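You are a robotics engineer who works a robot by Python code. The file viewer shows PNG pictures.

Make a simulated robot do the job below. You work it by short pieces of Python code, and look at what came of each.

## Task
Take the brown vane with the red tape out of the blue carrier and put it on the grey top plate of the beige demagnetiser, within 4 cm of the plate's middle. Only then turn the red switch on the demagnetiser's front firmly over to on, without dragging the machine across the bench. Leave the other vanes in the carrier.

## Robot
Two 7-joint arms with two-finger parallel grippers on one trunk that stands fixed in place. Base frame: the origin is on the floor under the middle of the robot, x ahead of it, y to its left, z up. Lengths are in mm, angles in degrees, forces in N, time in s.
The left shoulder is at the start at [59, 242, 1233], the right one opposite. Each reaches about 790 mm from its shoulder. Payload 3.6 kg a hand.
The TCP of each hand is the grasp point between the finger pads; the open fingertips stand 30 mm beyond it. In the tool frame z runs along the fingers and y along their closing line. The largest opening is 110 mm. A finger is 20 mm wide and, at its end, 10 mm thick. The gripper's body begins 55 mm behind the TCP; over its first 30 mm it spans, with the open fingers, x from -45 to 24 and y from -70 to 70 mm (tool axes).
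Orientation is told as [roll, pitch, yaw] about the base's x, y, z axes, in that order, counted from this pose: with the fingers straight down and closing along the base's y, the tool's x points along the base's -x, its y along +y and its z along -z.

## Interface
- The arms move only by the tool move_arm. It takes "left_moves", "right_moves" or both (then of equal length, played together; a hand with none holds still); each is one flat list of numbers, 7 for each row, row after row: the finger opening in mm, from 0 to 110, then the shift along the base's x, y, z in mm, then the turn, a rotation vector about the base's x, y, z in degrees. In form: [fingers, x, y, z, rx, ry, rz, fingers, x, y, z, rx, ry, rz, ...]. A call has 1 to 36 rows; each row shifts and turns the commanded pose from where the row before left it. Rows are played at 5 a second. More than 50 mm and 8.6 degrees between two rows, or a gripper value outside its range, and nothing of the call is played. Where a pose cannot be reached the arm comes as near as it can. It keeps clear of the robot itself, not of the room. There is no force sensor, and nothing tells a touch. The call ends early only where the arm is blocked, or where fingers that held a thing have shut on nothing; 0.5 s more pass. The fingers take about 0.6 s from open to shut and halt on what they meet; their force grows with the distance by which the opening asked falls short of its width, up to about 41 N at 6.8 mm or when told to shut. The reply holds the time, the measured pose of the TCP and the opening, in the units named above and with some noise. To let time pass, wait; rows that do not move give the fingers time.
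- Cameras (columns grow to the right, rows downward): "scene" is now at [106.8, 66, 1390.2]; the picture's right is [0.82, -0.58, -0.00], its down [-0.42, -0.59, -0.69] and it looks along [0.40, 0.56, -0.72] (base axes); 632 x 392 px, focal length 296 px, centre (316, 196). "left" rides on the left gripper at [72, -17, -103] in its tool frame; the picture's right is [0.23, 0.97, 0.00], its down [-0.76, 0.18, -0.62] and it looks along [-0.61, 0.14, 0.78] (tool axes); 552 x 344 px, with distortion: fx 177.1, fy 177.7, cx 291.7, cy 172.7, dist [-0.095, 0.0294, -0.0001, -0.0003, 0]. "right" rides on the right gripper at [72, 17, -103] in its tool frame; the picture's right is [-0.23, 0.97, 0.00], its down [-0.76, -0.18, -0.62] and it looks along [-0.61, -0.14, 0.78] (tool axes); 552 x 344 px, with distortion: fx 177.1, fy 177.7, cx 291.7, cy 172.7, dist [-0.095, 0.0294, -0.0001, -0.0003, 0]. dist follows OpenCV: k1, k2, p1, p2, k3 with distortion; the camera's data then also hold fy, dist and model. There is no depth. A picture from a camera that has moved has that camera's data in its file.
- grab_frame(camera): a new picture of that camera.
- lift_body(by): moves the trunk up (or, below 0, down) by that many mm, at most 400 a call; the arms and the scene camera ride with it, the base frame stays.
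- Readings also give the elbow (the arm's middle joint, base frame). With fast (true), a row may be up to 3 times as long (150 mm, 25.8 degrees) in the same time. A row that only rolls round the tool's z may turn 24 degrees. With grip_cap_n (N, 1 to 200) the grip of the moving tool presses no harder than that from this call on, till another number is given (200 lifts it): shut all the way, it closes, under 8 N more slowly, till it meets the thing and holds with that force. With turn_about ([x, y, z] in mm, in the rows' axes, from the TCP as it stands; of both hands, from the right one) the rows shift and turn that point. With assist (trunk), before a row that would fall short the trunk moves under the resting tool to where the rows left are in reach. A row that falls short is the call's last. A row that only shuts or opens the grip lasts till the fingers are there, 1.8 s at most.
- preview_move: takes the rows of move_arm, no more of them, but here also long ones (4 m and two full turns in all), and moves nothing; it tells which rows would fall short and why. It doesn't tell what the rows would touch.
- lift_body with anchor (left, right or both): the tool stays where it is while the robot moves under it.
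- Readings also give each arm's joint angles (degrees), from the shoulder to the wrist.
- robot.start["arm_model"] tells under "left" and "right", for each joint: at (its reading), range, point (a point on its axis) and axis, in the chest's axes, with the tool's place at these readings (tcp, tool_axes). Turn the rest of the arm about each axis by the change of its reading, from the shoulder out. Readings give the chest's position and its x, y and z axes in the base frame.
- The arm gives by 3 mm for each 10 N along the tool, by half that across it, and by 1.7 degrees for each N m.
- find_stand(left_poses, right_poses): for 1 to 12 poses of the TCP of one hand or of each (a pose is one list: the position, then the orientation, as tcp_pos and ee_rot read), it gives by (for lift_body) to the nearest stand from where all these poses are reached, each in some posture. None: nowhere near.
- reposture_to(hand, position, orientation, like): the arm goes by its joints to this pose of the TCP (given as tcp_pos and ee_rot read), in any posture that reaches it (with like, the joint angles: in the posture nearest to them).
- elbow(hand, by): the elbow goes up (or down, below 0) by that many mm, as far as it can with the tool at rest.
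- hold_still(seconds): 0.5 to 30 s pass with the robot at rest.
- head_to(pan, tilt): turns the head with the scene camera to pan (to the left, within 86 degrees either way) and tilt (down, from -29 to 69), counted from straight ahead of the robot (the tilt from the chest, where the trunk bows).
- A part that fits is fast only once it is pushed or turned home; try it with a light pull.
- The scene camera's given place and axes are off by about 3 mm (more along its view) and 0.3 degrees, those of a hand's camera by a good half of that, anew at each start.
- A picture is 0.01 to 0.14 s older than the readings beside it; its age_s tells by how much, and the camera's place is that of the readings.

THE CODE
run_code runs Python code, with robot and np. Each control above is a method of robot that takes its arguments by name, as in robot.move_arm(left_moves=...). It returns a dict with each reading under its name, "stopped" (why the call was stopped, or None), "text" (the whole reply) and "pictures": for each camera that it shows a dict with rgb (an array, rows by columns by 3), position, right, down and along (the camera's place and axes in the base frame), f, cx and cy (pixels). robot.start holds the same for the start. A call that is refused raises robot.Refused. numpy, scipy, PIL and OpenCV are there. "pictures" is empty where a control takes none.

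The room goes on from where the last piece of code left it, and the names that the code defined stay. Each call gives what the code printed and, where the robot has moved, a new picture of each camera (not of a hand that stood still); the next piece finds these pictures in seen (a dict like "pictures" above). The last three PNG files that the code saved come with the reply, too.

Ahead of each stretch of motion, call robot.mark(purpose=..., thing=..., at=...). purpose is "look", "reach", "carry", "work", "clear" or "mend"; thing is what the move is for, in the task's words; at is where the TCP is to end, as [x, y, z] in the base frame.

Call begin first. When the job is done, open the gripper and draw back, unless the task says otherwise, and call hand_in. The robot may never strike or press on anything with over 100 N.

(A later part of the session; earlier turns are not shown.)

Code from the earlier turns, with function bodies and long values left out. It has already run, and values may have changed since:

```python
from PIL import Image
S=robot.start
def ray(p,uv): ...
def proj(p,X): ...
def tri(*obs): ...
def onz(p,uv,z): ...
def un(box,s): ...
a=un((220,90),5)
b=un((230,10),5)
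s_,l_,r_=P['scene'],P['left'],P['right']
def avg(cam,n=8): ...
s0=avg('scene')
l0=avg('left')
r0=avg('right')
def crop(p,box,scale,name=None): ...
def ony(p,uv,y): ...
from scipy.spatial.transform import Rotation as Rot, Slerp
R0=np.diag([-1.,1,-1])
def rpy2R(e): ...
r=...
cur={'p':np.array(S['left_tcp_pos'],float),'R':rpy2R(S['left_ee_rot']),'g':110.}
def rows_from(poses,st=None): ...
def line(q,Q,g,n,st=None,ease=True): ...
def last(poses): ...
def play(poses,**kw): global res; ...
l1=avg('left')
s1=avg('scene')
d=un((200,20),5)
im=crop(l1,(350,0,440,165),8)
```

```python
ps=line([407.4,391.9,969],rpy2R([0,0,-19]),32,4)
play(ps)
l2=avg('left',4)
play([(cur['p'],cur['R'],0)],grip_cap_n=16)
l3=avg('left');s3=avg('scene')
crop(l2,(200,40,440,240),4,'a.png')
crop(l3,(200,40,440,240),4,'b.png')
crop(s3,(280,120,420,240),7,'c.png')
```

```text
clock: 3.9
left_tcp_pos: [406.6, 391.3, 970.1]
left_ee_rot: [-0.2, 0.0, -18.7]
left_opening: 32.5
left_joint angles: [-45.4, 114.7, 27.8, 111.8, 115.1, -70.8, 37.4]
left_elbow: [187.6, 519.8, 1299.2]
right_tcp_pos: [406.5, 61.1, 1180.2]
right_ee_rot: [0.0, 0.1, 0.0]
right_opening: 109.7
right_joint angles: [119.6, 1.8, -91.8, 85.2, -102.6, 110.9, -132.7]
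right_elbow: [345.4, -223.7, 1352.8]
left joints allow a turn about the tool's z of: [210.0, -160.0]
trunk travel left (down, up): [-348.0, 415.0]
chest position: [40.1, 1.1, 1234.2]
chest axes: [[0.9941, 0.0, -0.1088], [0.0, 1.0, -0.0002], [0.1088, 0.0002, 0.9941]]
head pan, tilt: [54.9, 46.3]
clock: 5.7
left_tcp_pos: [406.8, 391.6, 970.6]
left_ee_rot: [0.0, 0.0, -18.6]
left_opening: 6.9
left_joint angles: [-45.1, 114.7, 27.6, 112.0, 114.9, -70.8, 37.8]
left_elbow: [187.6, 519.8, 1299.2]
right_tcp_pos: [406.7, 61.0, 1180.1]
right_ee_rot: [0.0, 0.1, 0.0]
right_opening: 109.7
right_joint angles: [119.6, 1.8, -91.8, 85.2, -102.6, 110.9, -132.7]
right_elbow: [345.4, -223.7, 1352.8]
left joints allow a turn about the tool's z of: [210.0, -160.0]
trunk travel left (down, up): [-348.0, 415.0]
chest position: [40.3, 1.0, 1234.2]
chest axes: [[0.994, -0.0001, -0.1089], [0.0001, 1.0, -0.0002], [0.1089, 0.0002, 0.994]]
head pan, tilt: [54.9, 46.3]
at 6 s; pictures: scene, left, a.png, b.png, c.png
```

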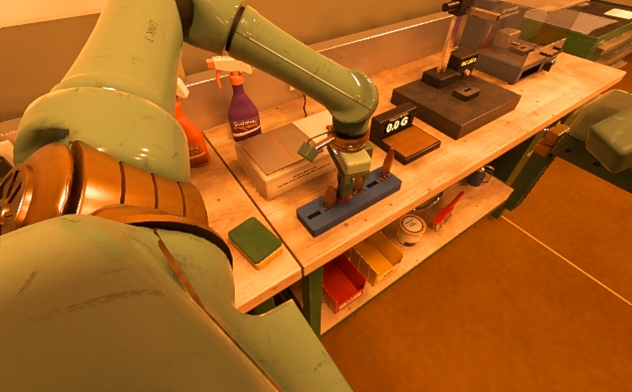

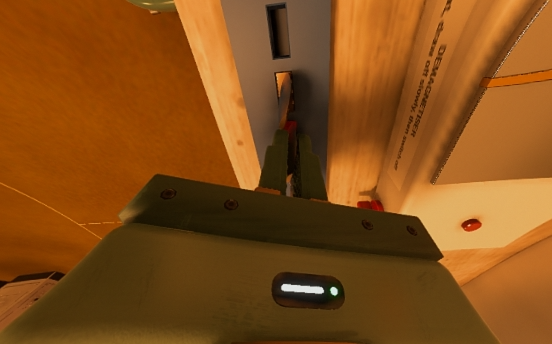

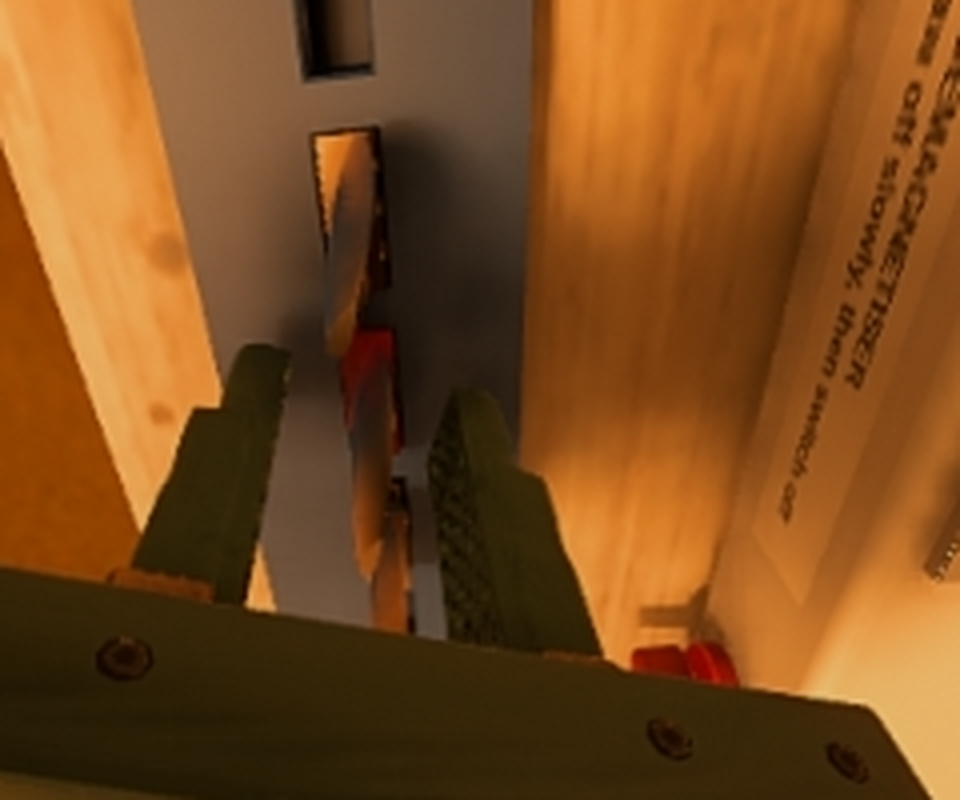

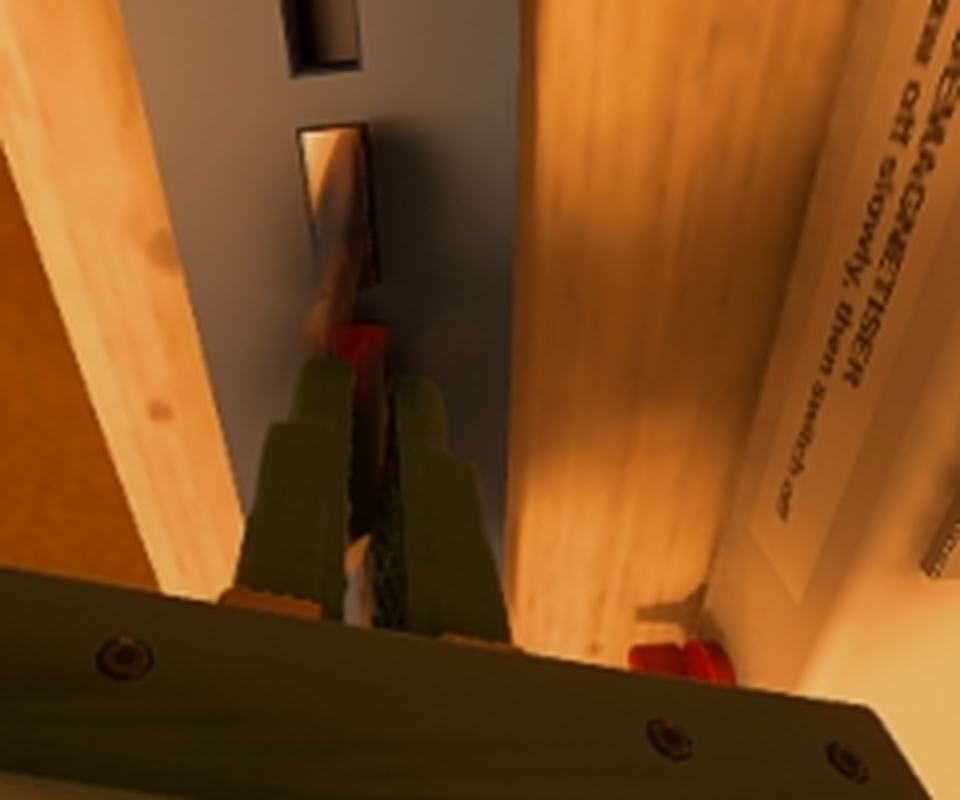

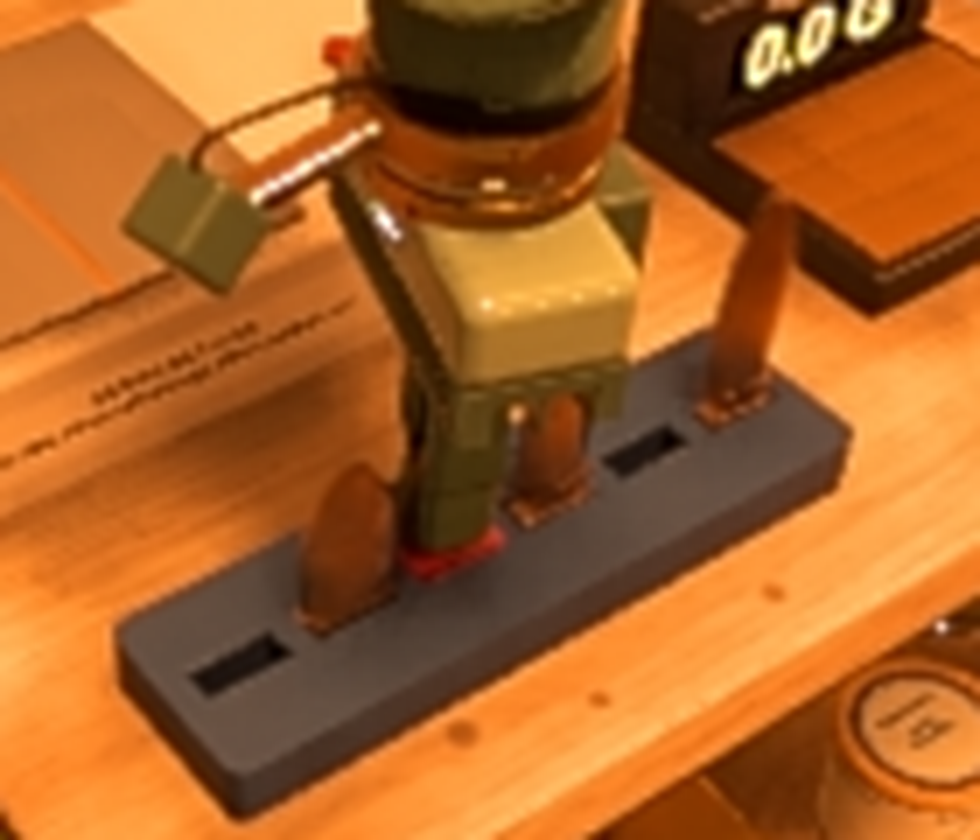

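```python
robot.mark(purpose='carry',thing='brown vane with the red tape',at=[359,569,1036])
play(line([407.4,391.9,1003],cur['R'],0,4,st={**cur,'g':0}))
l4=avg('left');s4=avg('scene');r4=avg('right')
crop(l4,(200,40,440,240),4,'a.png')
crop(s4,(305,145,395,225),12,'b.png')
crop(r4,(432,0,552,130),8,'c.png')
```

```text
clock: 7.5
left_tcp_pos: [408.1, 391.1, 1003.1]
left_ee_rot: [0.1, 0.1, -18.7]
left_opening: 6.4
left_joint angles: [-38.7, 114.5, 26.7, 112.8, 120.2, -76.3, 38.2]
left_elbow: [176.7, 519.3, 1313.3]
right_tcp_pos: [406.6, 61.1, 1180.1]
right_ee_rot: [0.0, 0.1, 0.0]
right_opening: 109.7
right_joint angles: [119.6, 1.8, -91.8, 85.2, -102.6, 110.9, -132.7]
right_elbow: [345.4, -223.7, 1352.8]
left joints allow a turn about the tool's z of: [210.0, -160.0]
trunk travel left (down, up): [-348.0, 415.0]
chest position: [40.2, 1.1, 1234.2]
chest axes: [[0.9941, 0.0, -0.1089], [0.0, 1.0, -0.0003], [0.1089, 0.0003, 0.9941]]
head pan, tilt: [54.9, 46.3]
at 7 s; pictures: scene, left, a.png, b.png, c.png
```

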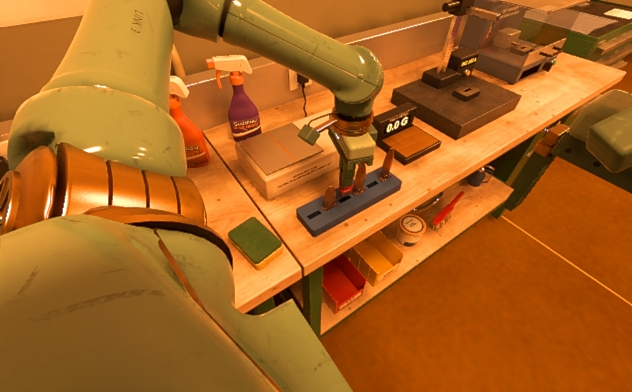

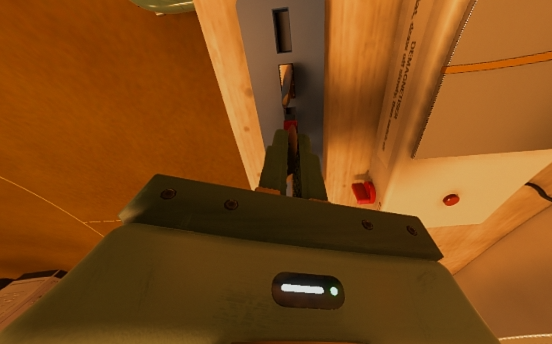

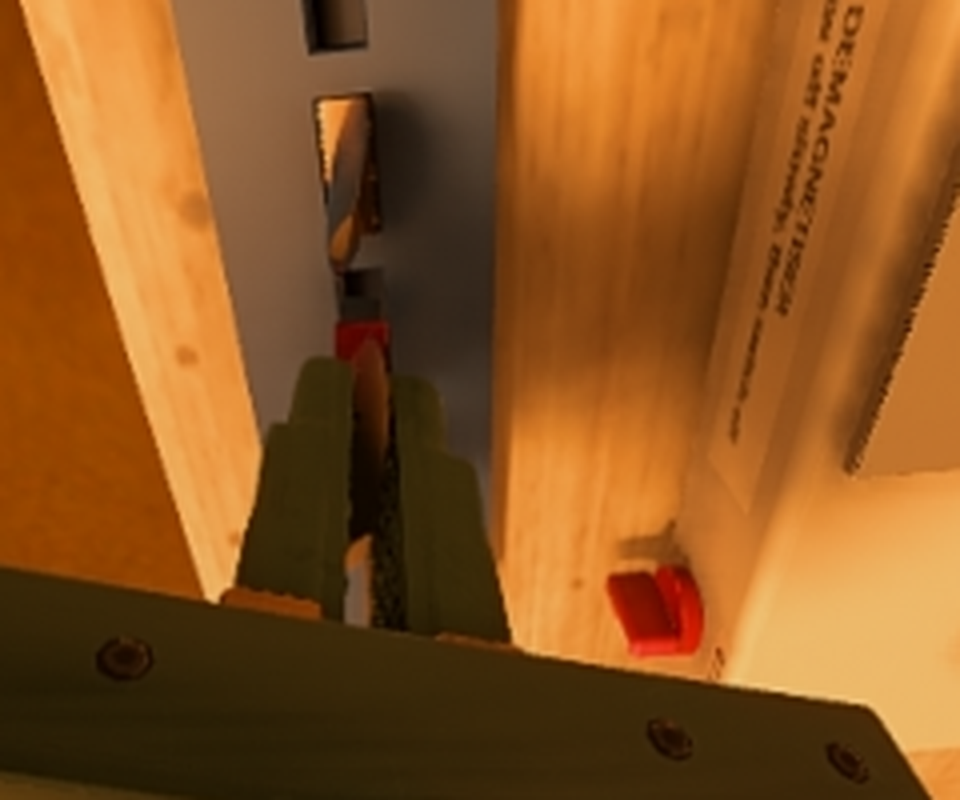

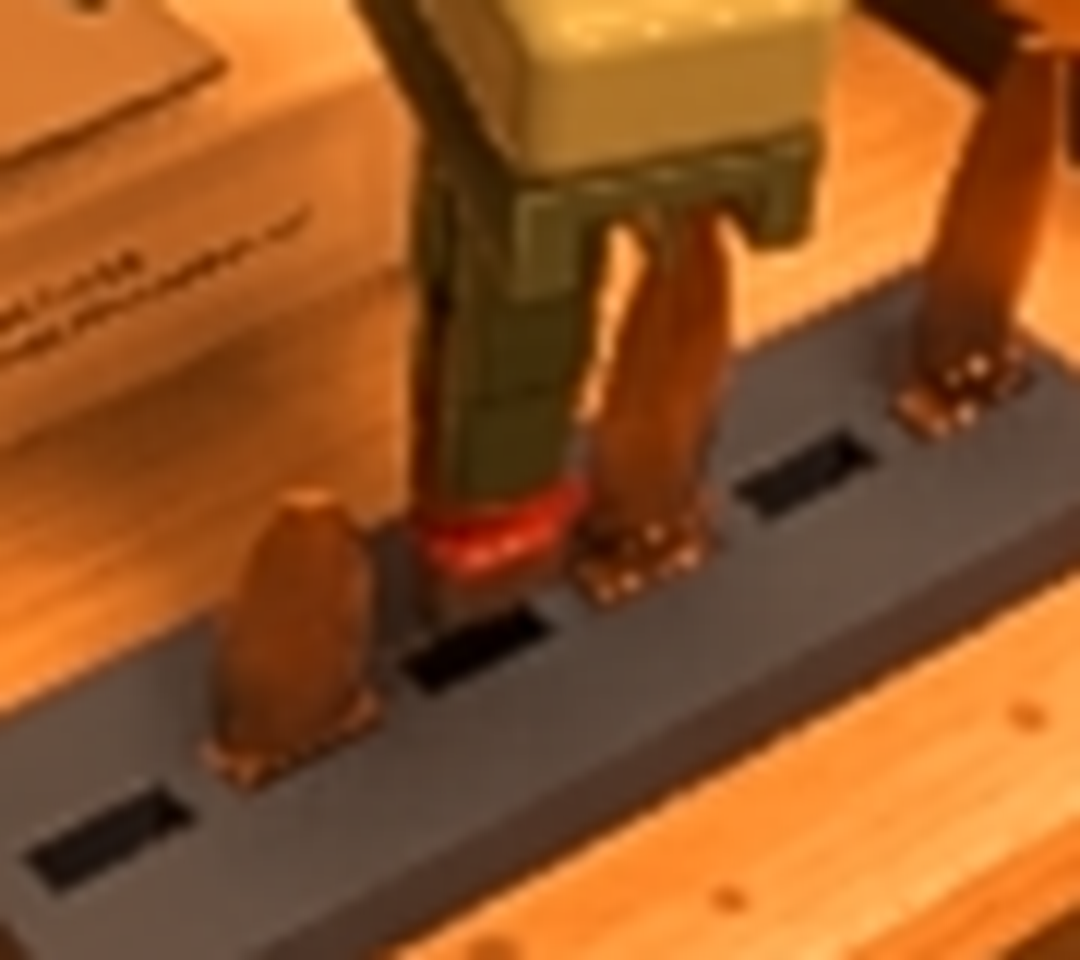

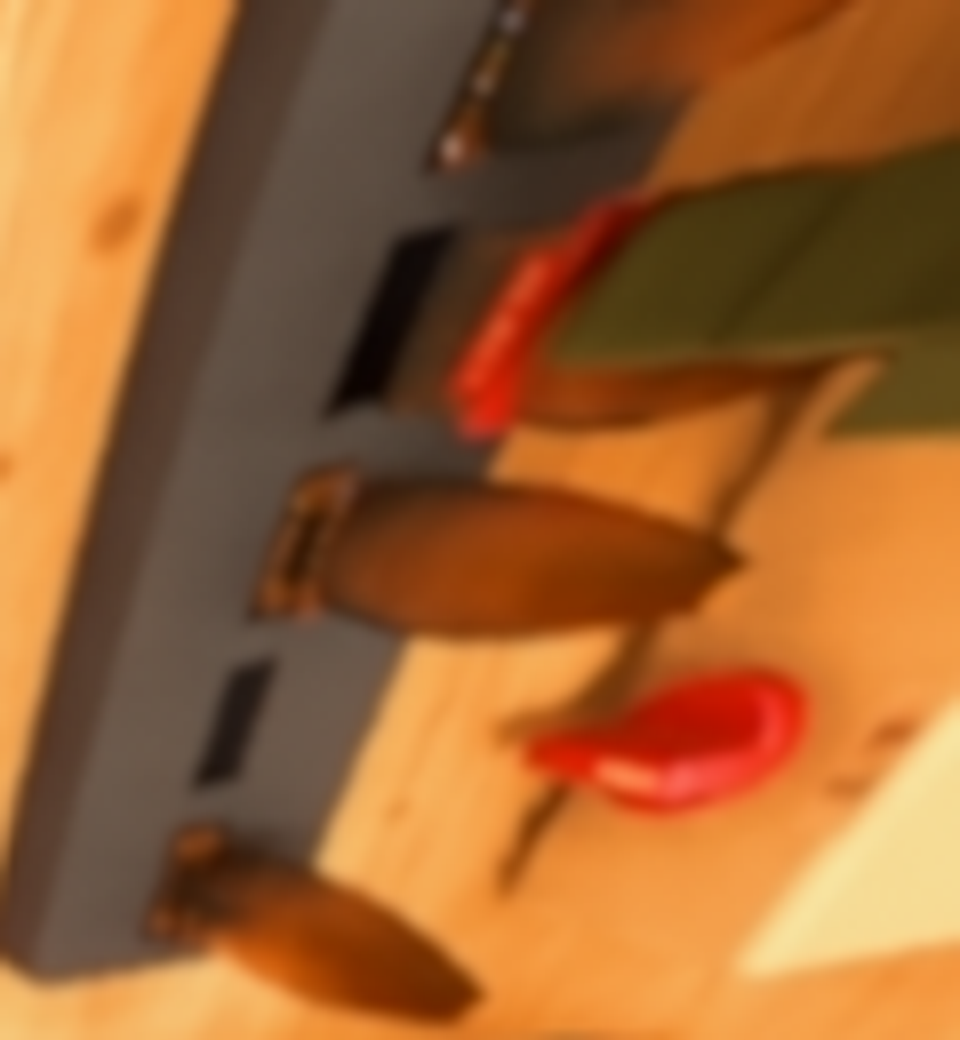

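```python
e=un((305,145),12);f=un((432,0),8)
print('root scene',[ony(s4,e(*q),386) for q in [(455,628),(545,592),(468,575),(470,550),(585,495)]])
print('root right',[ony(r4,f(*q),386) for q in [(385,405),(458,232),(455,400),(490,432),(325,418),(398,240)]])
def enh(im,g=0.6):
    x=np.asarray(im).astype(float)/255; x=x**g; return Image.fromarray((x*255).astype(np.uint8))
ims=[crop(l4,(345,165,390,215),16),crop(l3,(348,180,393,230),16)]
W=Image.new('RGB',(1440,800));W.paste(enh(ims[0],.8),(0,0));W.paste(enh(ims[1],.8),(720,0));W.save('a.png')
im=crop(s4,(332,178,362,208),28); x=np.asarray(im).astype(float); x=np.clip((x-[40,20,10])*[2.5,3.5,4],0,255); Image.fromarray(x.astype(np.uint8)).save('b.png')
```

```text
root scene [array([400.3, 386. , 936.3]), array([421.2, 386. , 933. ]), array([402.2, 386. , 948.5]), array([402.1, 386. , 954.7]), array([428.1, 386. , 953.4])]
root right [array([415.1, 386. , 940.1]), array([388.4, 386. , 939.6]), array([414.2, 386. , 954.5]), array([419.3, 386. , 964.3]), array([417.6, 386. , 927.2]), array([388.4, 386. , 927.6])]
at 7 s; pictures: a.png, b.png
```

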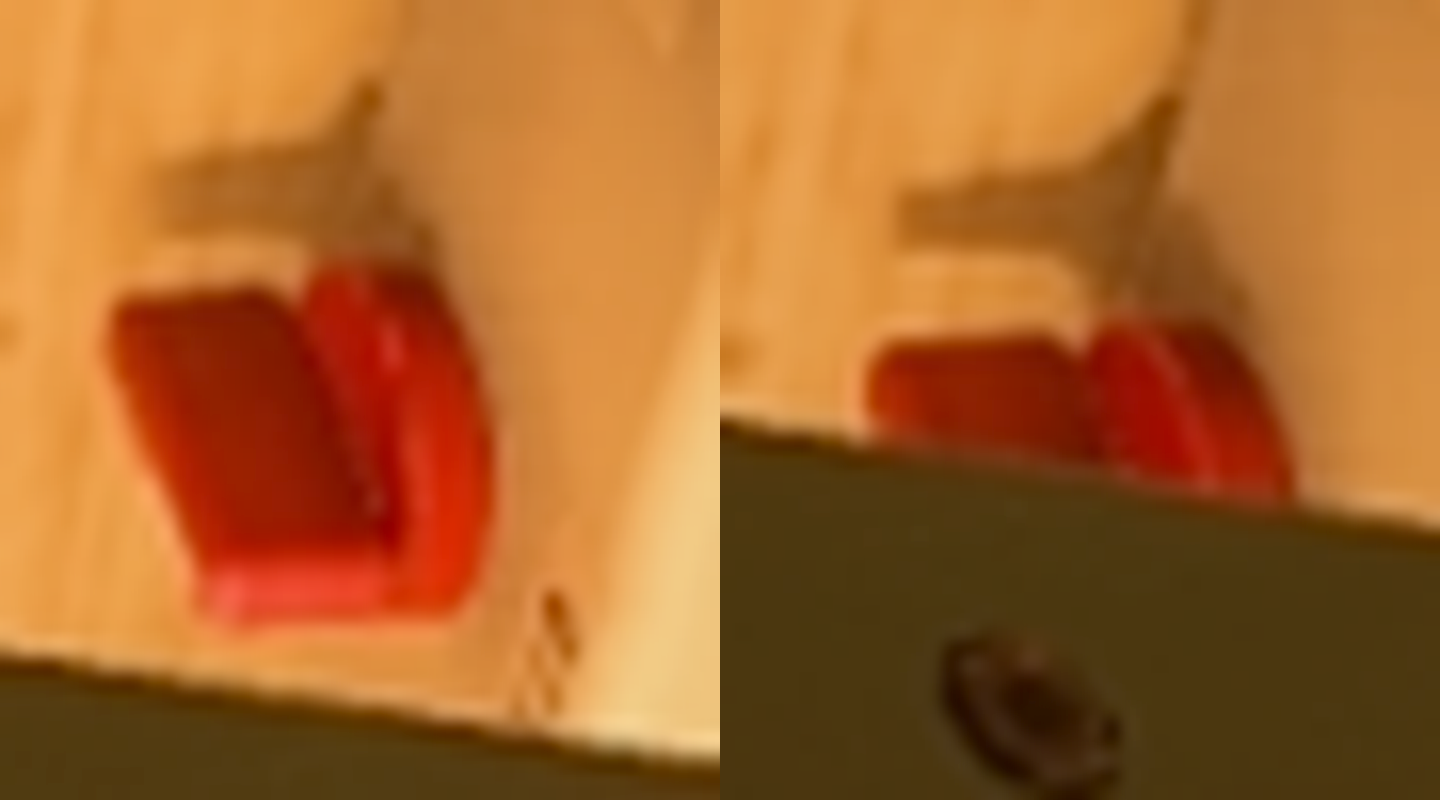

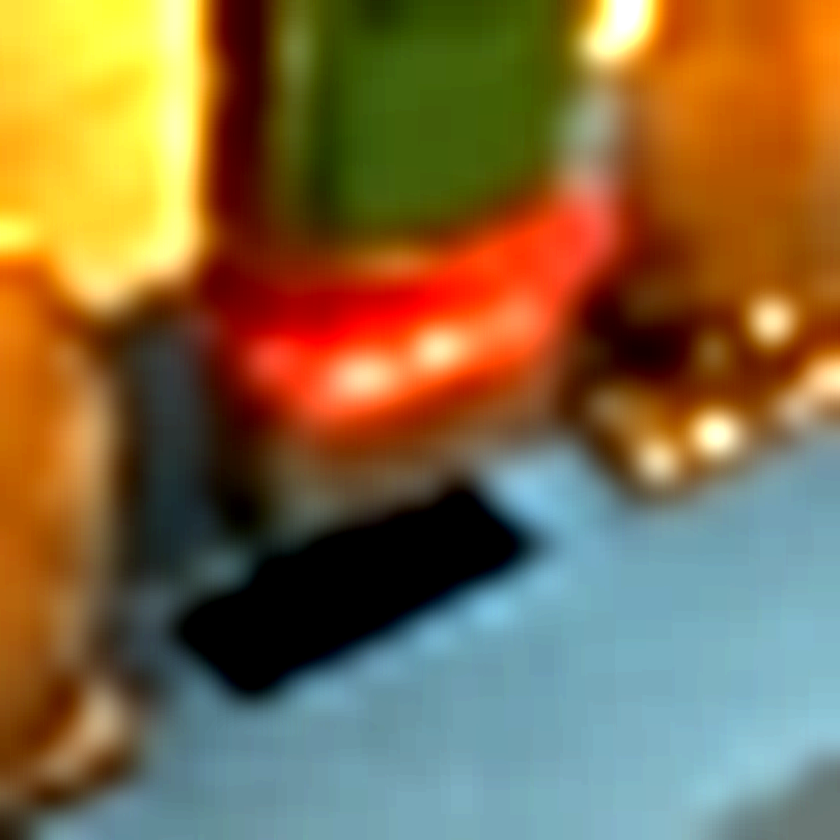

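```python
from scipy.optimize import least_squares
def sw_pts(x):
    cx,cz,y0,y1,rad,y2,hl,ht,ang,off=x[:10]
    th=np.linspace(0,2*np.pi,40,endpoint=False)
    disc=np.array([[cx+rad*np.cos(t),y,cz+rad*np.sin(t)] for y in (y0,y1) for t in th])
    A=np.radians(ang);u=np.array([np.sin(A),0,np.cos(A)]);v=np.array([np.cos(A),0,-np.sin(A)])
    fin=np.array([np.array([cx,y,cz])+u*(off+i*hl)+v*j*ht for y in (y1,y2) for i in(-1,1) for j in (-1,1)])
    return disc,fin
def sil(p,box,parts,sh,blur):
    xs,ys=np.meshgrid(np.arange(box[0],box[2]),np.arange(box[1],box[3]));G=np.stack([xs,ys],-1).astype(float)
    from scipy.spatial import ConvexHull
    D=None
    for pts in parts:
        uv=np.array([proj(p,X) for X in pts])+sh
        eq=ConvexHull(uv).equations
        dd=(G@eq[:,:2].T+eq[:,2]).max(-1)
        D=dd if D is None else np.minimum(D,dd)
    return 1/(1+np.exp(np.clip(D/blur,-30,30)))
def redm(p,box,lo=.25,hi=.5):
    x=p['rgb'][box[1]:box[3],box[0]:box[2]].astype(float)
    q=(x[...,1]-0.7*x[...,2])/x[...,0]
    return np.clip((0.33-q)/(0.33-0.14),0,1)
views=[(l4,(348,178,380,207),.3),(l0,(296,123,315,144),.3),(s0,(345,146,361,166),.3),(r0,(496,81,537,105),.4)]
ms=[redm(p,bx) for p,bx,_ in views]
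def resid(x):
    parts=sw_pts(x);out=[]
    for i,(p,bx,bl) in enumerate(views):
        sh=x[10+2*i:12+2*i]
        out+= [(sil(p,bx,parts,sh,bl)-ms[i]).ravel(), sh*[1.5,1.5,.6,.3][i]]
    return np.concatenate(out)
for a0 in (-20,0,20):
    x0=np.array([512,940,487,480,16,462,15,3,a0,0]+[0]*8,float)
    o=least_squares(resid,x0);print(o.cost,o.x.round(1))
W=Image.new('RGB',(1400,700));xo=0
for i,(p,bx,bl) in enumerate(views):
    m=sil(p,bx,sw_pts(o.x),o.x[10+2*i:12+2*i],bl)
    im=Image.fromarray((np.stack([ms[i],m,m],-1)*255).astype(np.uint8));im=im.resize((im.width*11,im.height*11),0)
    W.paste(im,(xo,0));W.paste(crop(p,bx,11),(xo,350));xo+=im.width+10
W.save('a.png')
```

```text
12.064082706051765 [ 5.081e+02  9.432e+02  4.868e+02  4.811e+02  1.410e+01  4.666e+02
  1.630e+01  3.000e+00 -4.200e+00  4.000e-01 -0.000e+00 -2.000e-01
 -1.000e-01  4.000e-01  9.000e-01  1.200e+00  1.600e+00 -1.500e+00]
12.081601657609902 [ 5.081e+02  9.432e+02  4.868e+02  4.811e+02  1.410e+01  4.666e+02
  1.640e+01  2.700e+00 -3.500e+00  3.000e-01 -0.000e+00 -2.000e-01
 -1.000e-01  4.000e-01  9.000e-01  1.300e+00  1.600e+00 -1.500e+00]
12.06408309092261 [ 5.081e+02  9.432e+02  4.868e+02  4.811e+02  1.410e+01  4.666e+02
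  1.630e+01  3.000e+00 -4.200e+00  4.000e-01 -0.000e+00 -2.000e-01
 -1.000e-01  4.000e-01  9.000e-01  1.200e+00  1.600e+00 -1.500e+00]
at 7 s; pictures: a.png
```

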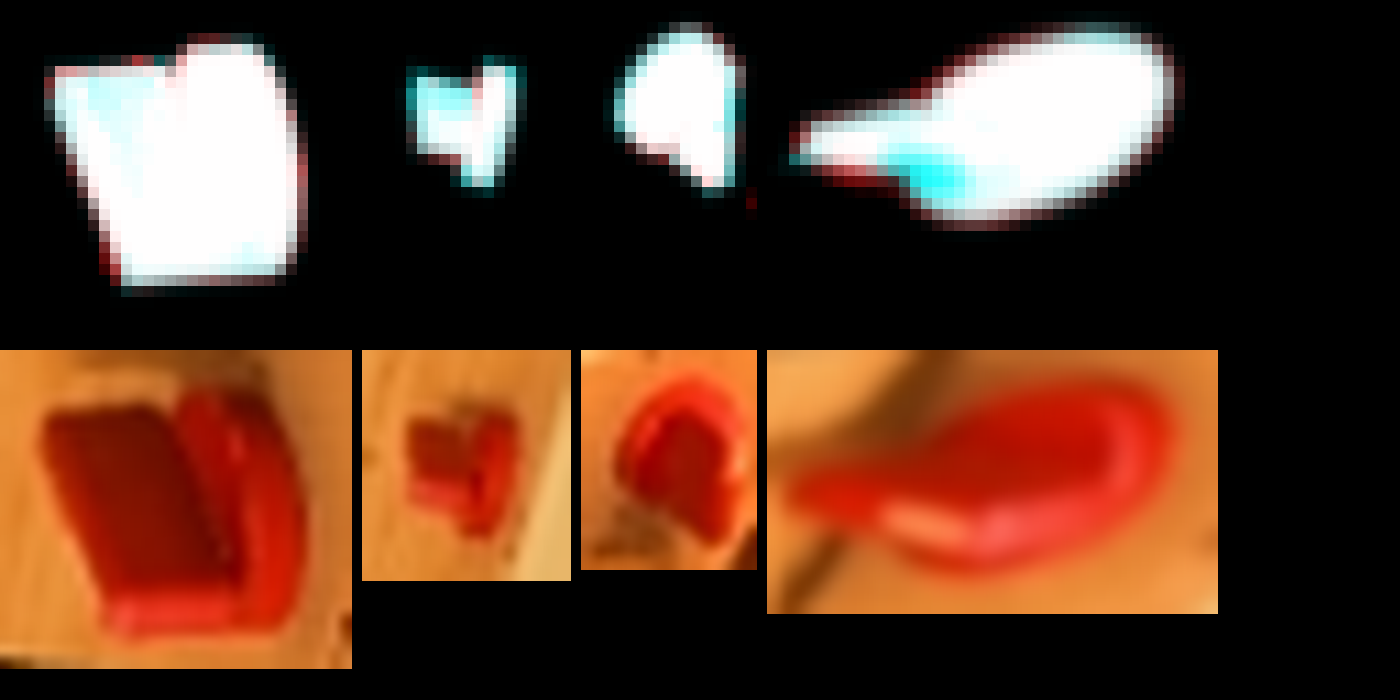

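```python
def toolM(Q): return Q.as_matrix()@R0
def intool(p,uv,tcp,Q,axis,val):
    o,dv=ray(p,uv);M=toolM(Q);o=M.T@(o-tcp);dv=M.T@dv
    return (o+dv*(val-o[axis])/dv[axis]).round(1)
T4=np.array([408.1,391.1,1003.1]);Q4=rpy2R([.1,.1,-18.7])
print('rail',[intool(l4,q,T4,Q4,0,24) for q in [(156,174),(419,217),(119,216),(443,257),(122,224),(437,262),(0,335),(497,343)]])
print('vane tip',intool(l4,(289,176),T4,Q4,2,-11), 'platform',[intool(l4,q,T4,Q4,2,38) for q in [(283.5,120.3),(296.7,120)]])
T3=np.array([406.8,391.6,970.6]);g=un((280,120),7)
for yy in (-25,-10): print('bump',[intool(s3,g(*q),T3,Q4,1,yy) for q in [(650,198),(642,265)]])
print('body',[intool(s3,g(*q),T3,Q4,1,-55) for q in [(640,275),(620,420),(458,450),(462,320)]])
SW=np.array([508.,474,943])
def Qel(phi): return Rot.from_euler('x',90-phi,degrees=True)*Rot.from_euler('z',-90,degrees=True)
def swpose(th,phi=76,beyond=13,piv=SW):
    Q=Rot.from_euler('y',th,degrees=True)*Qel(phi); z=toolM(Q)[:,2]
    return piv-z*(30-beyond),Q
def P6(p,Q): return [*np.array(p).tolist(),*Q.as_euler('xyz',degrees=True).tolist()]
print(toolM(Qel(25)).round(2))
for mx in (30,45,55,62,70):
    r=robot.find_stand(left_poses=[P6(*swpose(t)) for t in (0,mx/2,mx)]);print(mx,r['text'])
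ps=[((407,400,1070),cur['R'],0),((359,546,1030),Qel(25),0),((359,546,1002),Qel(25),0),((359,530,1050),Qel(35),50),(swpose(0)[0]+[0,-10,60],Qel(76),30)]+[(*swpose(t),0) for t in (0,15,30,45,60)]
print(robot.preview_move(left_moves=rows_from(ps))['text'])
```

```text
rail [array([ 24. , -55.8, -58.2]), array([ 24. ,  53.5, -58.1]), array([ 24. , -55.4, -76.8]), array([ 24. ,  52.5, -76.6]), array([ 24., -53., -79.]), array([ 24. ,  48. , -78.8]), array([ 24. , -53.9, -98.9]), array([ 24. ,  49.9, -98.5])]
vane tip [ -4.1  -1.1 -11. ] platform [array([ 14.3, -10.7,  38. ]), array([17.1,  0.1, 38. ])]
bump [array([-36.7, -25. , -98. ]), array([-37.7, -25. , -76.1])]
bump [array([-45.3, -10. , -85.3]), array([-46.3, -10. , -62.5])]
body [array([ -20.4,  -55. , -100.2]), array([-21.9, -55. , -51.7]), array([ 22.8, -55. , -53.1]), array([ 25.2, -55. , -96.9])]
[[-0.    1.   -0.  ]
 [ 0.42  0.    0.91]
 [ 0.91  0.   -0.42]]
30 by: -300.0
45 by: -300.0
55 by: -300.0
62 by: -300.0
70 by: -300.0
left hand would fall short: row 8, 9, 10 (row 8: joint 1, 2 at its end (1 is at the shoulder); short by 5.0 mm and 13.0 degrees; the last pose is in reach with the trunk moved by -250.0 mm; with assist the robot looks for a place from which the rows are in reach)
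at 7 s; pictures: scene
```

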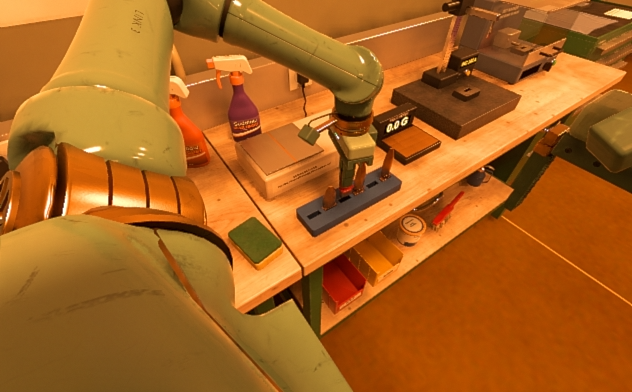

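```python
print('purple head',tri((s_,(247,66)),(l_,(465,140))),'purple base',onz(s_,(248,136),903),'orange base',onz(s_,(193,160),903),'sponge',onz(s_,(255,241),930))
print('bench edge',onz(s_,(305,267),903),onz(s_,(500,152),903),onz(l_,(246,100),903),onz(s_,(237,310),903))
OBS={'bench':((-300,312,860),(1700,800,903)),'machine':((275,489,903),(555,650,971)),'plate':((284,500,971),(433,639,974.5)),
'carrier':((302,356,903),(549,425,928)),'v1':((352,384,928),(385,398,984)),'v3':((430,384,928),(463,398,1011)),'v4':((509,384,928),(541,398,1011)),
'mbase':((617,405,903),(760,545,925)),'mdisp':((606,495,903),(760,545,984)),'purple':((310,670,903),(450,750,1140)),'orange':((150,660,903),(290,760,1140))}
def boxpts(lo,hi,st=5):
    ax=[np.linspace(l,h,max(2,int((h-l)/st)+1)) for l,h in zip(lo,hi)]
    G=np.stack(np.meshgrid(*ax),-1).reshape(-1,3);m=((G==lo)|(G==hi)).any(1);return G[m]
def hand(gp,vane=False):
    th=np.linspace(0,2*np.pi,36)
    H={'f':np.vstack([boxpts((-10,gp/2,-55),(10,gp/2+10,30)),boxpts((-10,-gp/2-10,-55),(10,-gp/2,30)),boxpts((-11,-gp/2-15,-55),(11,-gp/2,5)),boxpts((-11,gp/2,-55),(11,gp/2+15,5))]),
       'body':boxpts((-24,-56,-105),(24,56,-55)),'bump':boxpts((-45,-28,-105),(-24,28,-60)),'cam':boxpts((50,-35,-125),(94,1,-85)),
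       'wrist':np.array([[r*np.cos(t),r*np.sin(t),z] for z,r in [(-105,38),(-130,40),(-160,45),(-190,50),(-220,45)] for t in th])}
    if vane:H['vane']=boxpts((-15,-9,-12),(15,9,63))
    return H
def bdist(X,lo,hi):
    q=np.maximum(np.array(lo)-X,X-np.array(hi));return (np.linalg.norm(np.maximum(q,0),axis=1)+np.minimum(q.max(1),0)).min()
def clear(ps,vane=False,k=3):
    for i,(p,Q,gp) in enumerate(ps):
        M=toolM(Q);L=[]
        for n,X in hand(max(gp,6),vane).items():
            X=X@M.T+p
            for o,(lo,hi) in OBS.items():L.append((round(float(bdist(X,lo,hi))),n,o))
        print(i,np.round(p),sorted(L)[:k])
def bez(C,s):
    C=[np.array(c,float) for c in C]
    while len(C)>1:C=[C[i]*(1-s)+C[i+1]*s for i in range(len(C)-1)]
    return C[0]
def sm(t,w=.5): t=np.clip(t,0,1);return (1-w)*t+w*(1-np.cos(np.pi*t))/2
n=17;rv=(Qel(25)*cur['R'].inv()).as_rotvec()
carry=[(bez([cur['p'],(407,405,1075),(365,520,1065),(359,545,1022)],sm(i/n,.3)),Rot.from_rotvec(rv*sm((i-1.5)/(n-1.5),.5))*cur['R'],0) for i in range(1,n+1)]
clear(carry,True)
rr=np.array(rows_from(carry)).reshape(-1,7);print(np.linalg.norm(rr[:,1:4],axis=1).round(),np.linalg.norm(rr[:,4:],axis=1).round(1))
print(robot.preview_move(left_moves=rows_from(carry))['text'])
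```

```text
purple head (array([ 379.4,  731.9, 1097.5]), [[0.9, 0.4], [1.6, -0.4]]) purple base [352.5 748.9 903. ] orange base [189.3 734.1 903. ] sponge [198.8 395.9 930. ]
bench edge [253.2 309.6 903. ] [866.9 297.5 903. ] [471.3 315.3 903. ] [116.  307.7 903. ]
0 [ 407.  394. 1012.] [(5, 'vane', 'v1'), (6, 'vane', 'v3'), (8, 'f', 'v1')]
1 [ 406.  398. 1021.] [(3, 'vane', 'v1'), (8, 'vane', 'v3'), (10, 'f', 'v1')]
2 [ 405.  404. 1029.] [(6, 'vane', 'v1'), (12, 'vane', 'v3'), (16, 'f', 'v1')]
3 [ 403.  411. 1037.] [(14, 'vane', 'v1'), (18, 'vane', 'v3'), (23, 'f', 'v3')]
4 [ 400.  420. 1044.] [(24, 'vane', 'v1'), (28, 'vane', 'v3'), (33, 'f', 'v1')]
5 [ 396.  431. 1049.] [(35, 'vane', 'machine'), (35, 'vane', 'v1'), (40, 'vane', 'v3')]
6 [ 392.  444. 1053.] [(30, 'vane', 'machine'), (33, 'vane', 'plate'), (50, 'vane', 'v1')]
7 [ 388.  457. 1055.] [(25, 'vane', 'machine'), (27, 'vane', 'plate'), (58, 'f', 'machine')]
8 [ 383.  471. 1056.] [(22, 'vane', 'machine'), (22, 'vane', 'plate'), (55, 'f', 'machine')]
9 [ 378.  485. 1055.] [(20, 'vane', 'plate'), (23, 'vane', 'machine'), (49, 'f', 'plate')]
10 [ 374.  498. 1052.] [(20, 'vane', 'plate'), (24, 'vane', 'machine'), (47, 'f', 'plate')]
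11 [ 370.  510. 1048.] [(20, 'vane', 'plate'), (23, 'vane', 'machine'), (45, 'f', 'plate')]
12 [ 367.  520. 1044.] [(18, 'vane', 'plate'), (22, 'vane', 'machine'), (42, 'f', 'plate')]
13 [ 364.  529. 1039.] [(16, 'vane', 'plate'), (20, 'vane', 'machine'), (38, 'f', 'plate')]
14 [ 362.  536. 1033.] [(14, 'vane', 'plate'), (17, 'vane', 'machine'), (34, 'f', 'plate')]
15 [ 360.  541. 1027.] [(11, 'vane', 'plate'), (14, 'vane', 'machine'), (30, 'f', 'plate')]
16 [ 359.  545. 1022.] [(7, 'vane', 'plate'), (11, 'vane', 'machine'), (26, 'f', 'plate')]
[ 9. 10. 10. 11. 12. 13. 14. 14. 15. 15. 14. 13. 12. 11.  9.  8.  7.] [0.  1.6 4.  4.9 5.7 6.4 7.  7.4 7.7 7.7 7.6 7.2 6.7 6.1 5.3 4.4 3.5]
every row is in reach
at 7 s; pictures: scene
```

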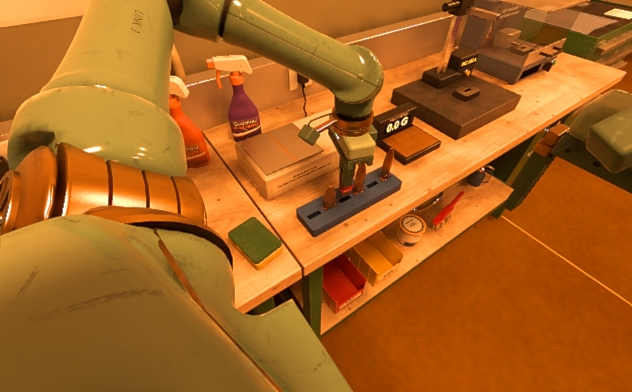

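```python
n=17
carry=[(bez([cur['p'],(408,400,1062),(408,470,1072),(359,530,1060),(359,545,1022)],sm(i/n,.2)),Rot.from_rotvec(rv*sm((i-2.5)/(n-2.5),.45))*cur['R'],0) for i in range(1,n+1)]
clear(carry[:5],True)
play(carry)
l5=avg('left');s5=avg('scene');r5=avg('right')
crop(l5,(180,40,420,240),4,'a.png')
crop(s5,(230,90,370,210),8,'b.png')
```

```text
0 [ 407.  394. 1014.] [(5, 'vane', 'v1'), (5, 'vane', 'v3'), (9, 'f', 'v1')]
1 [ 407.  399. 1024.] [(5, 'vane', 'v1'), (7, 'vane', 'v3'), (12, 'f', 'v3')]
2 [ 407.  405. 1033.] [(6, 'vane', 'v1'), (10, 'vane', 'v3'), (15, 'f', 'v3')]
3 [ 406.  413. 1041.] [(15, 'vane', 'v3'), (16, 'vane', 'v1'), (20, 'f', 'v3')]
4 [ 405.  423. 1048.] [(24, 'vane', 'v3'), (27, 'vane', 'v1'), (28, 'f', 'v3')]
clock: 11.4
left_tcp_pos: [358.5, 545.7, 1022.6]
left_ee_rot: [0.1, 64.9, -89.8]
left_opening: 6.4
left_joint angles: [-44.4, 125.8, 8.7, 119.8, 92.3, -118.2, 16.1]
left_elbow: [222.0, 493.2, 1328.2]
right_tcp_pos: [406.6, 61.1, 1180.1]
right_ee_rot: [0.0, 0.1, 0.0]
right_opening: 109.7
right_joint angles: [119.6, 1.8, -91.8, 85.2, -102.6, 110.8, -132.7]
right_elbow: [345.4, -223.7, 1352.8]
left joints allow a turn about the tool's z of: [190.0, -150.0]
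trunk travel left (down, up): [-348.0, 415.0]
chest position: [40.2, 1.1, 1234.3]
chest axes: [[0.9941, 0.0, -0.1088], [0.0, 1.0, -0.0003], [0.1088, 0.0003, 0.9941]]
head pan, tilt: [54.9, 46.3]
at 11 s; pictures: scene, left, a.png, b.png
```

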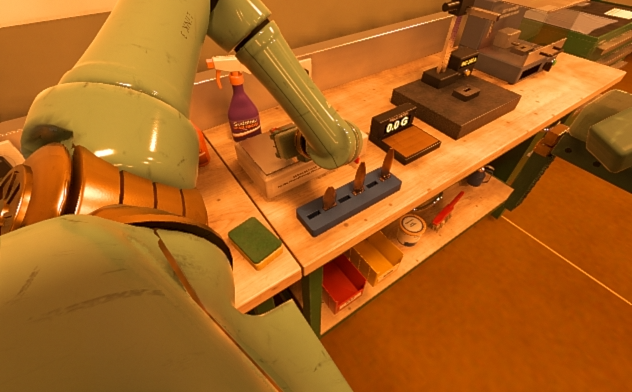

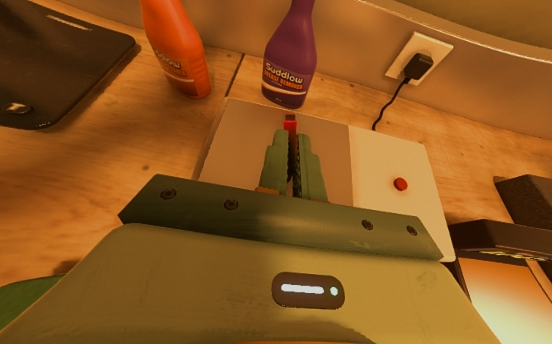

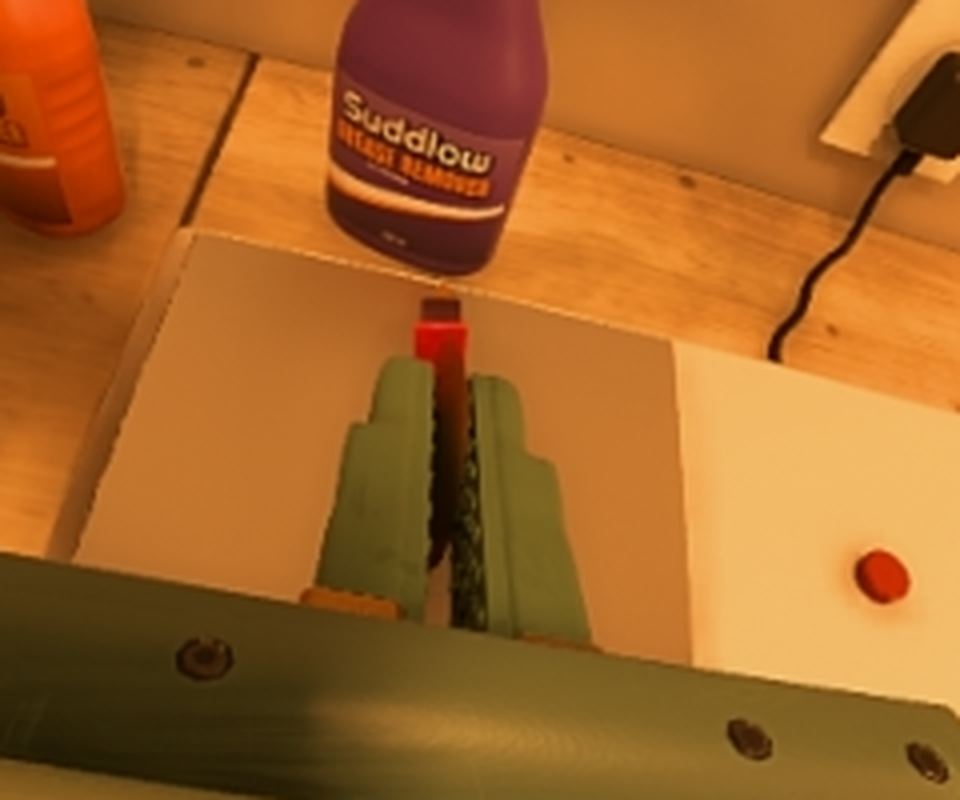

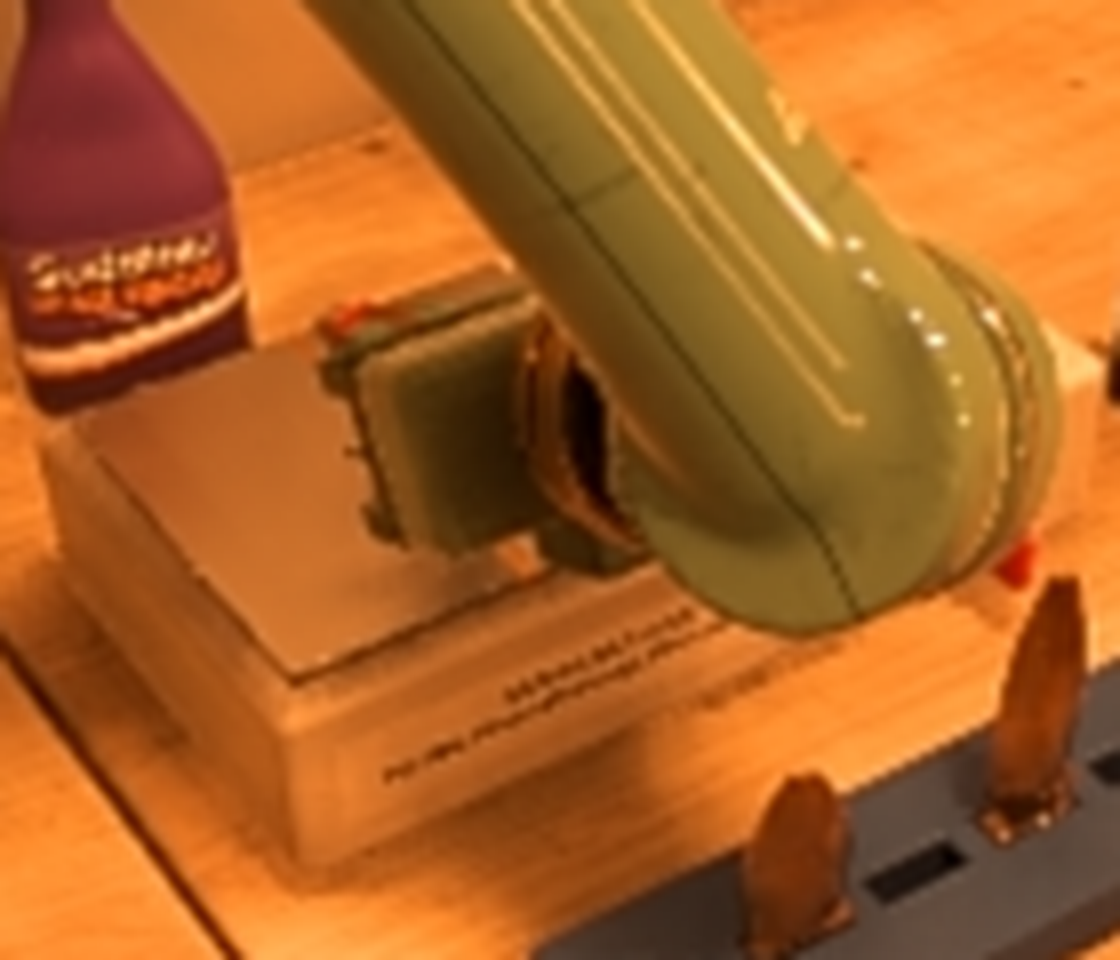

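```python
h=un((180,40),4)
print('plate far corners',tri((l5,h(194,236)),(l_,b(940,229)),(s_,a(96,266))),tri((l5,h(672,341)),(l_,b(752,579)),(s_,a(360,166))))
ps=[((359,545,1017),cur['R'],0),((359,544,1012),cur['R'],0),((359,541.5,1007),cur['R'],0),((359,539,1002.5),cur['R'],0)]
clear(ps[-1:])
play(ps,grip_cap_n=8)
l6=avg('left');s6=avg('scene')
crop(l6,(180,40,420,240),4,'a.png')
crop(s6,(230,90,370,210),8,'b.png')
```

```text
plate far corners (array([284.9, 636.4, 977.4]), [[0.1, 1.6], [-0.5, 0.4], [-0.8, -0.7]]) (array([432.3, 639.5, 975.3]), [[-0.3, 1.8], [0.0, 0.3], [-0.6, -0.5]])
0 [ 359.  539. 1002.] [(6, 'f', 'plate'), (10, 'f', 'machine'), (28, 'bump', 'machine')]
clock: 12.5
left_tcp_pos: [359.3, 539.7, 1004.7]
left_ee_rot: [0.1, 65.6, -89.9]
left_opening: 6.5
left_joint angles: [-49.6, 128.2, 10.2, 118.4, 92.2, -117.2, 19.1]
left_elbow: [238.3, 481.5, 1318.8]
right_tcp_pos: [406.7, 59.5, 1181.6]
right_ee_rot: [0.0, 0.0, 0.0]
right_opening: 109.7
right_joint angles: [119.6, 1.8, -91.8, 85.2, -102.6, 110.8, -132.7]
right_elbow: [345.4, -223.7, 1352.8]
left joints allow a turn about the tool's z of: [190.0, -150.0]
trunk travel left (down, up): [-348.0, 415.0]
chest position: [38.1, -0.6, 1234.0]
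chest axes: [[0.9941, 0.0003, -0.108], [-0.0003, 1.0, 0.0003], [0.108, -0.0002, 0.9941]]
head pan, tilt: [54.9, 46.3]
at 12 s; pictures: scene, left, a.png, b.png
```

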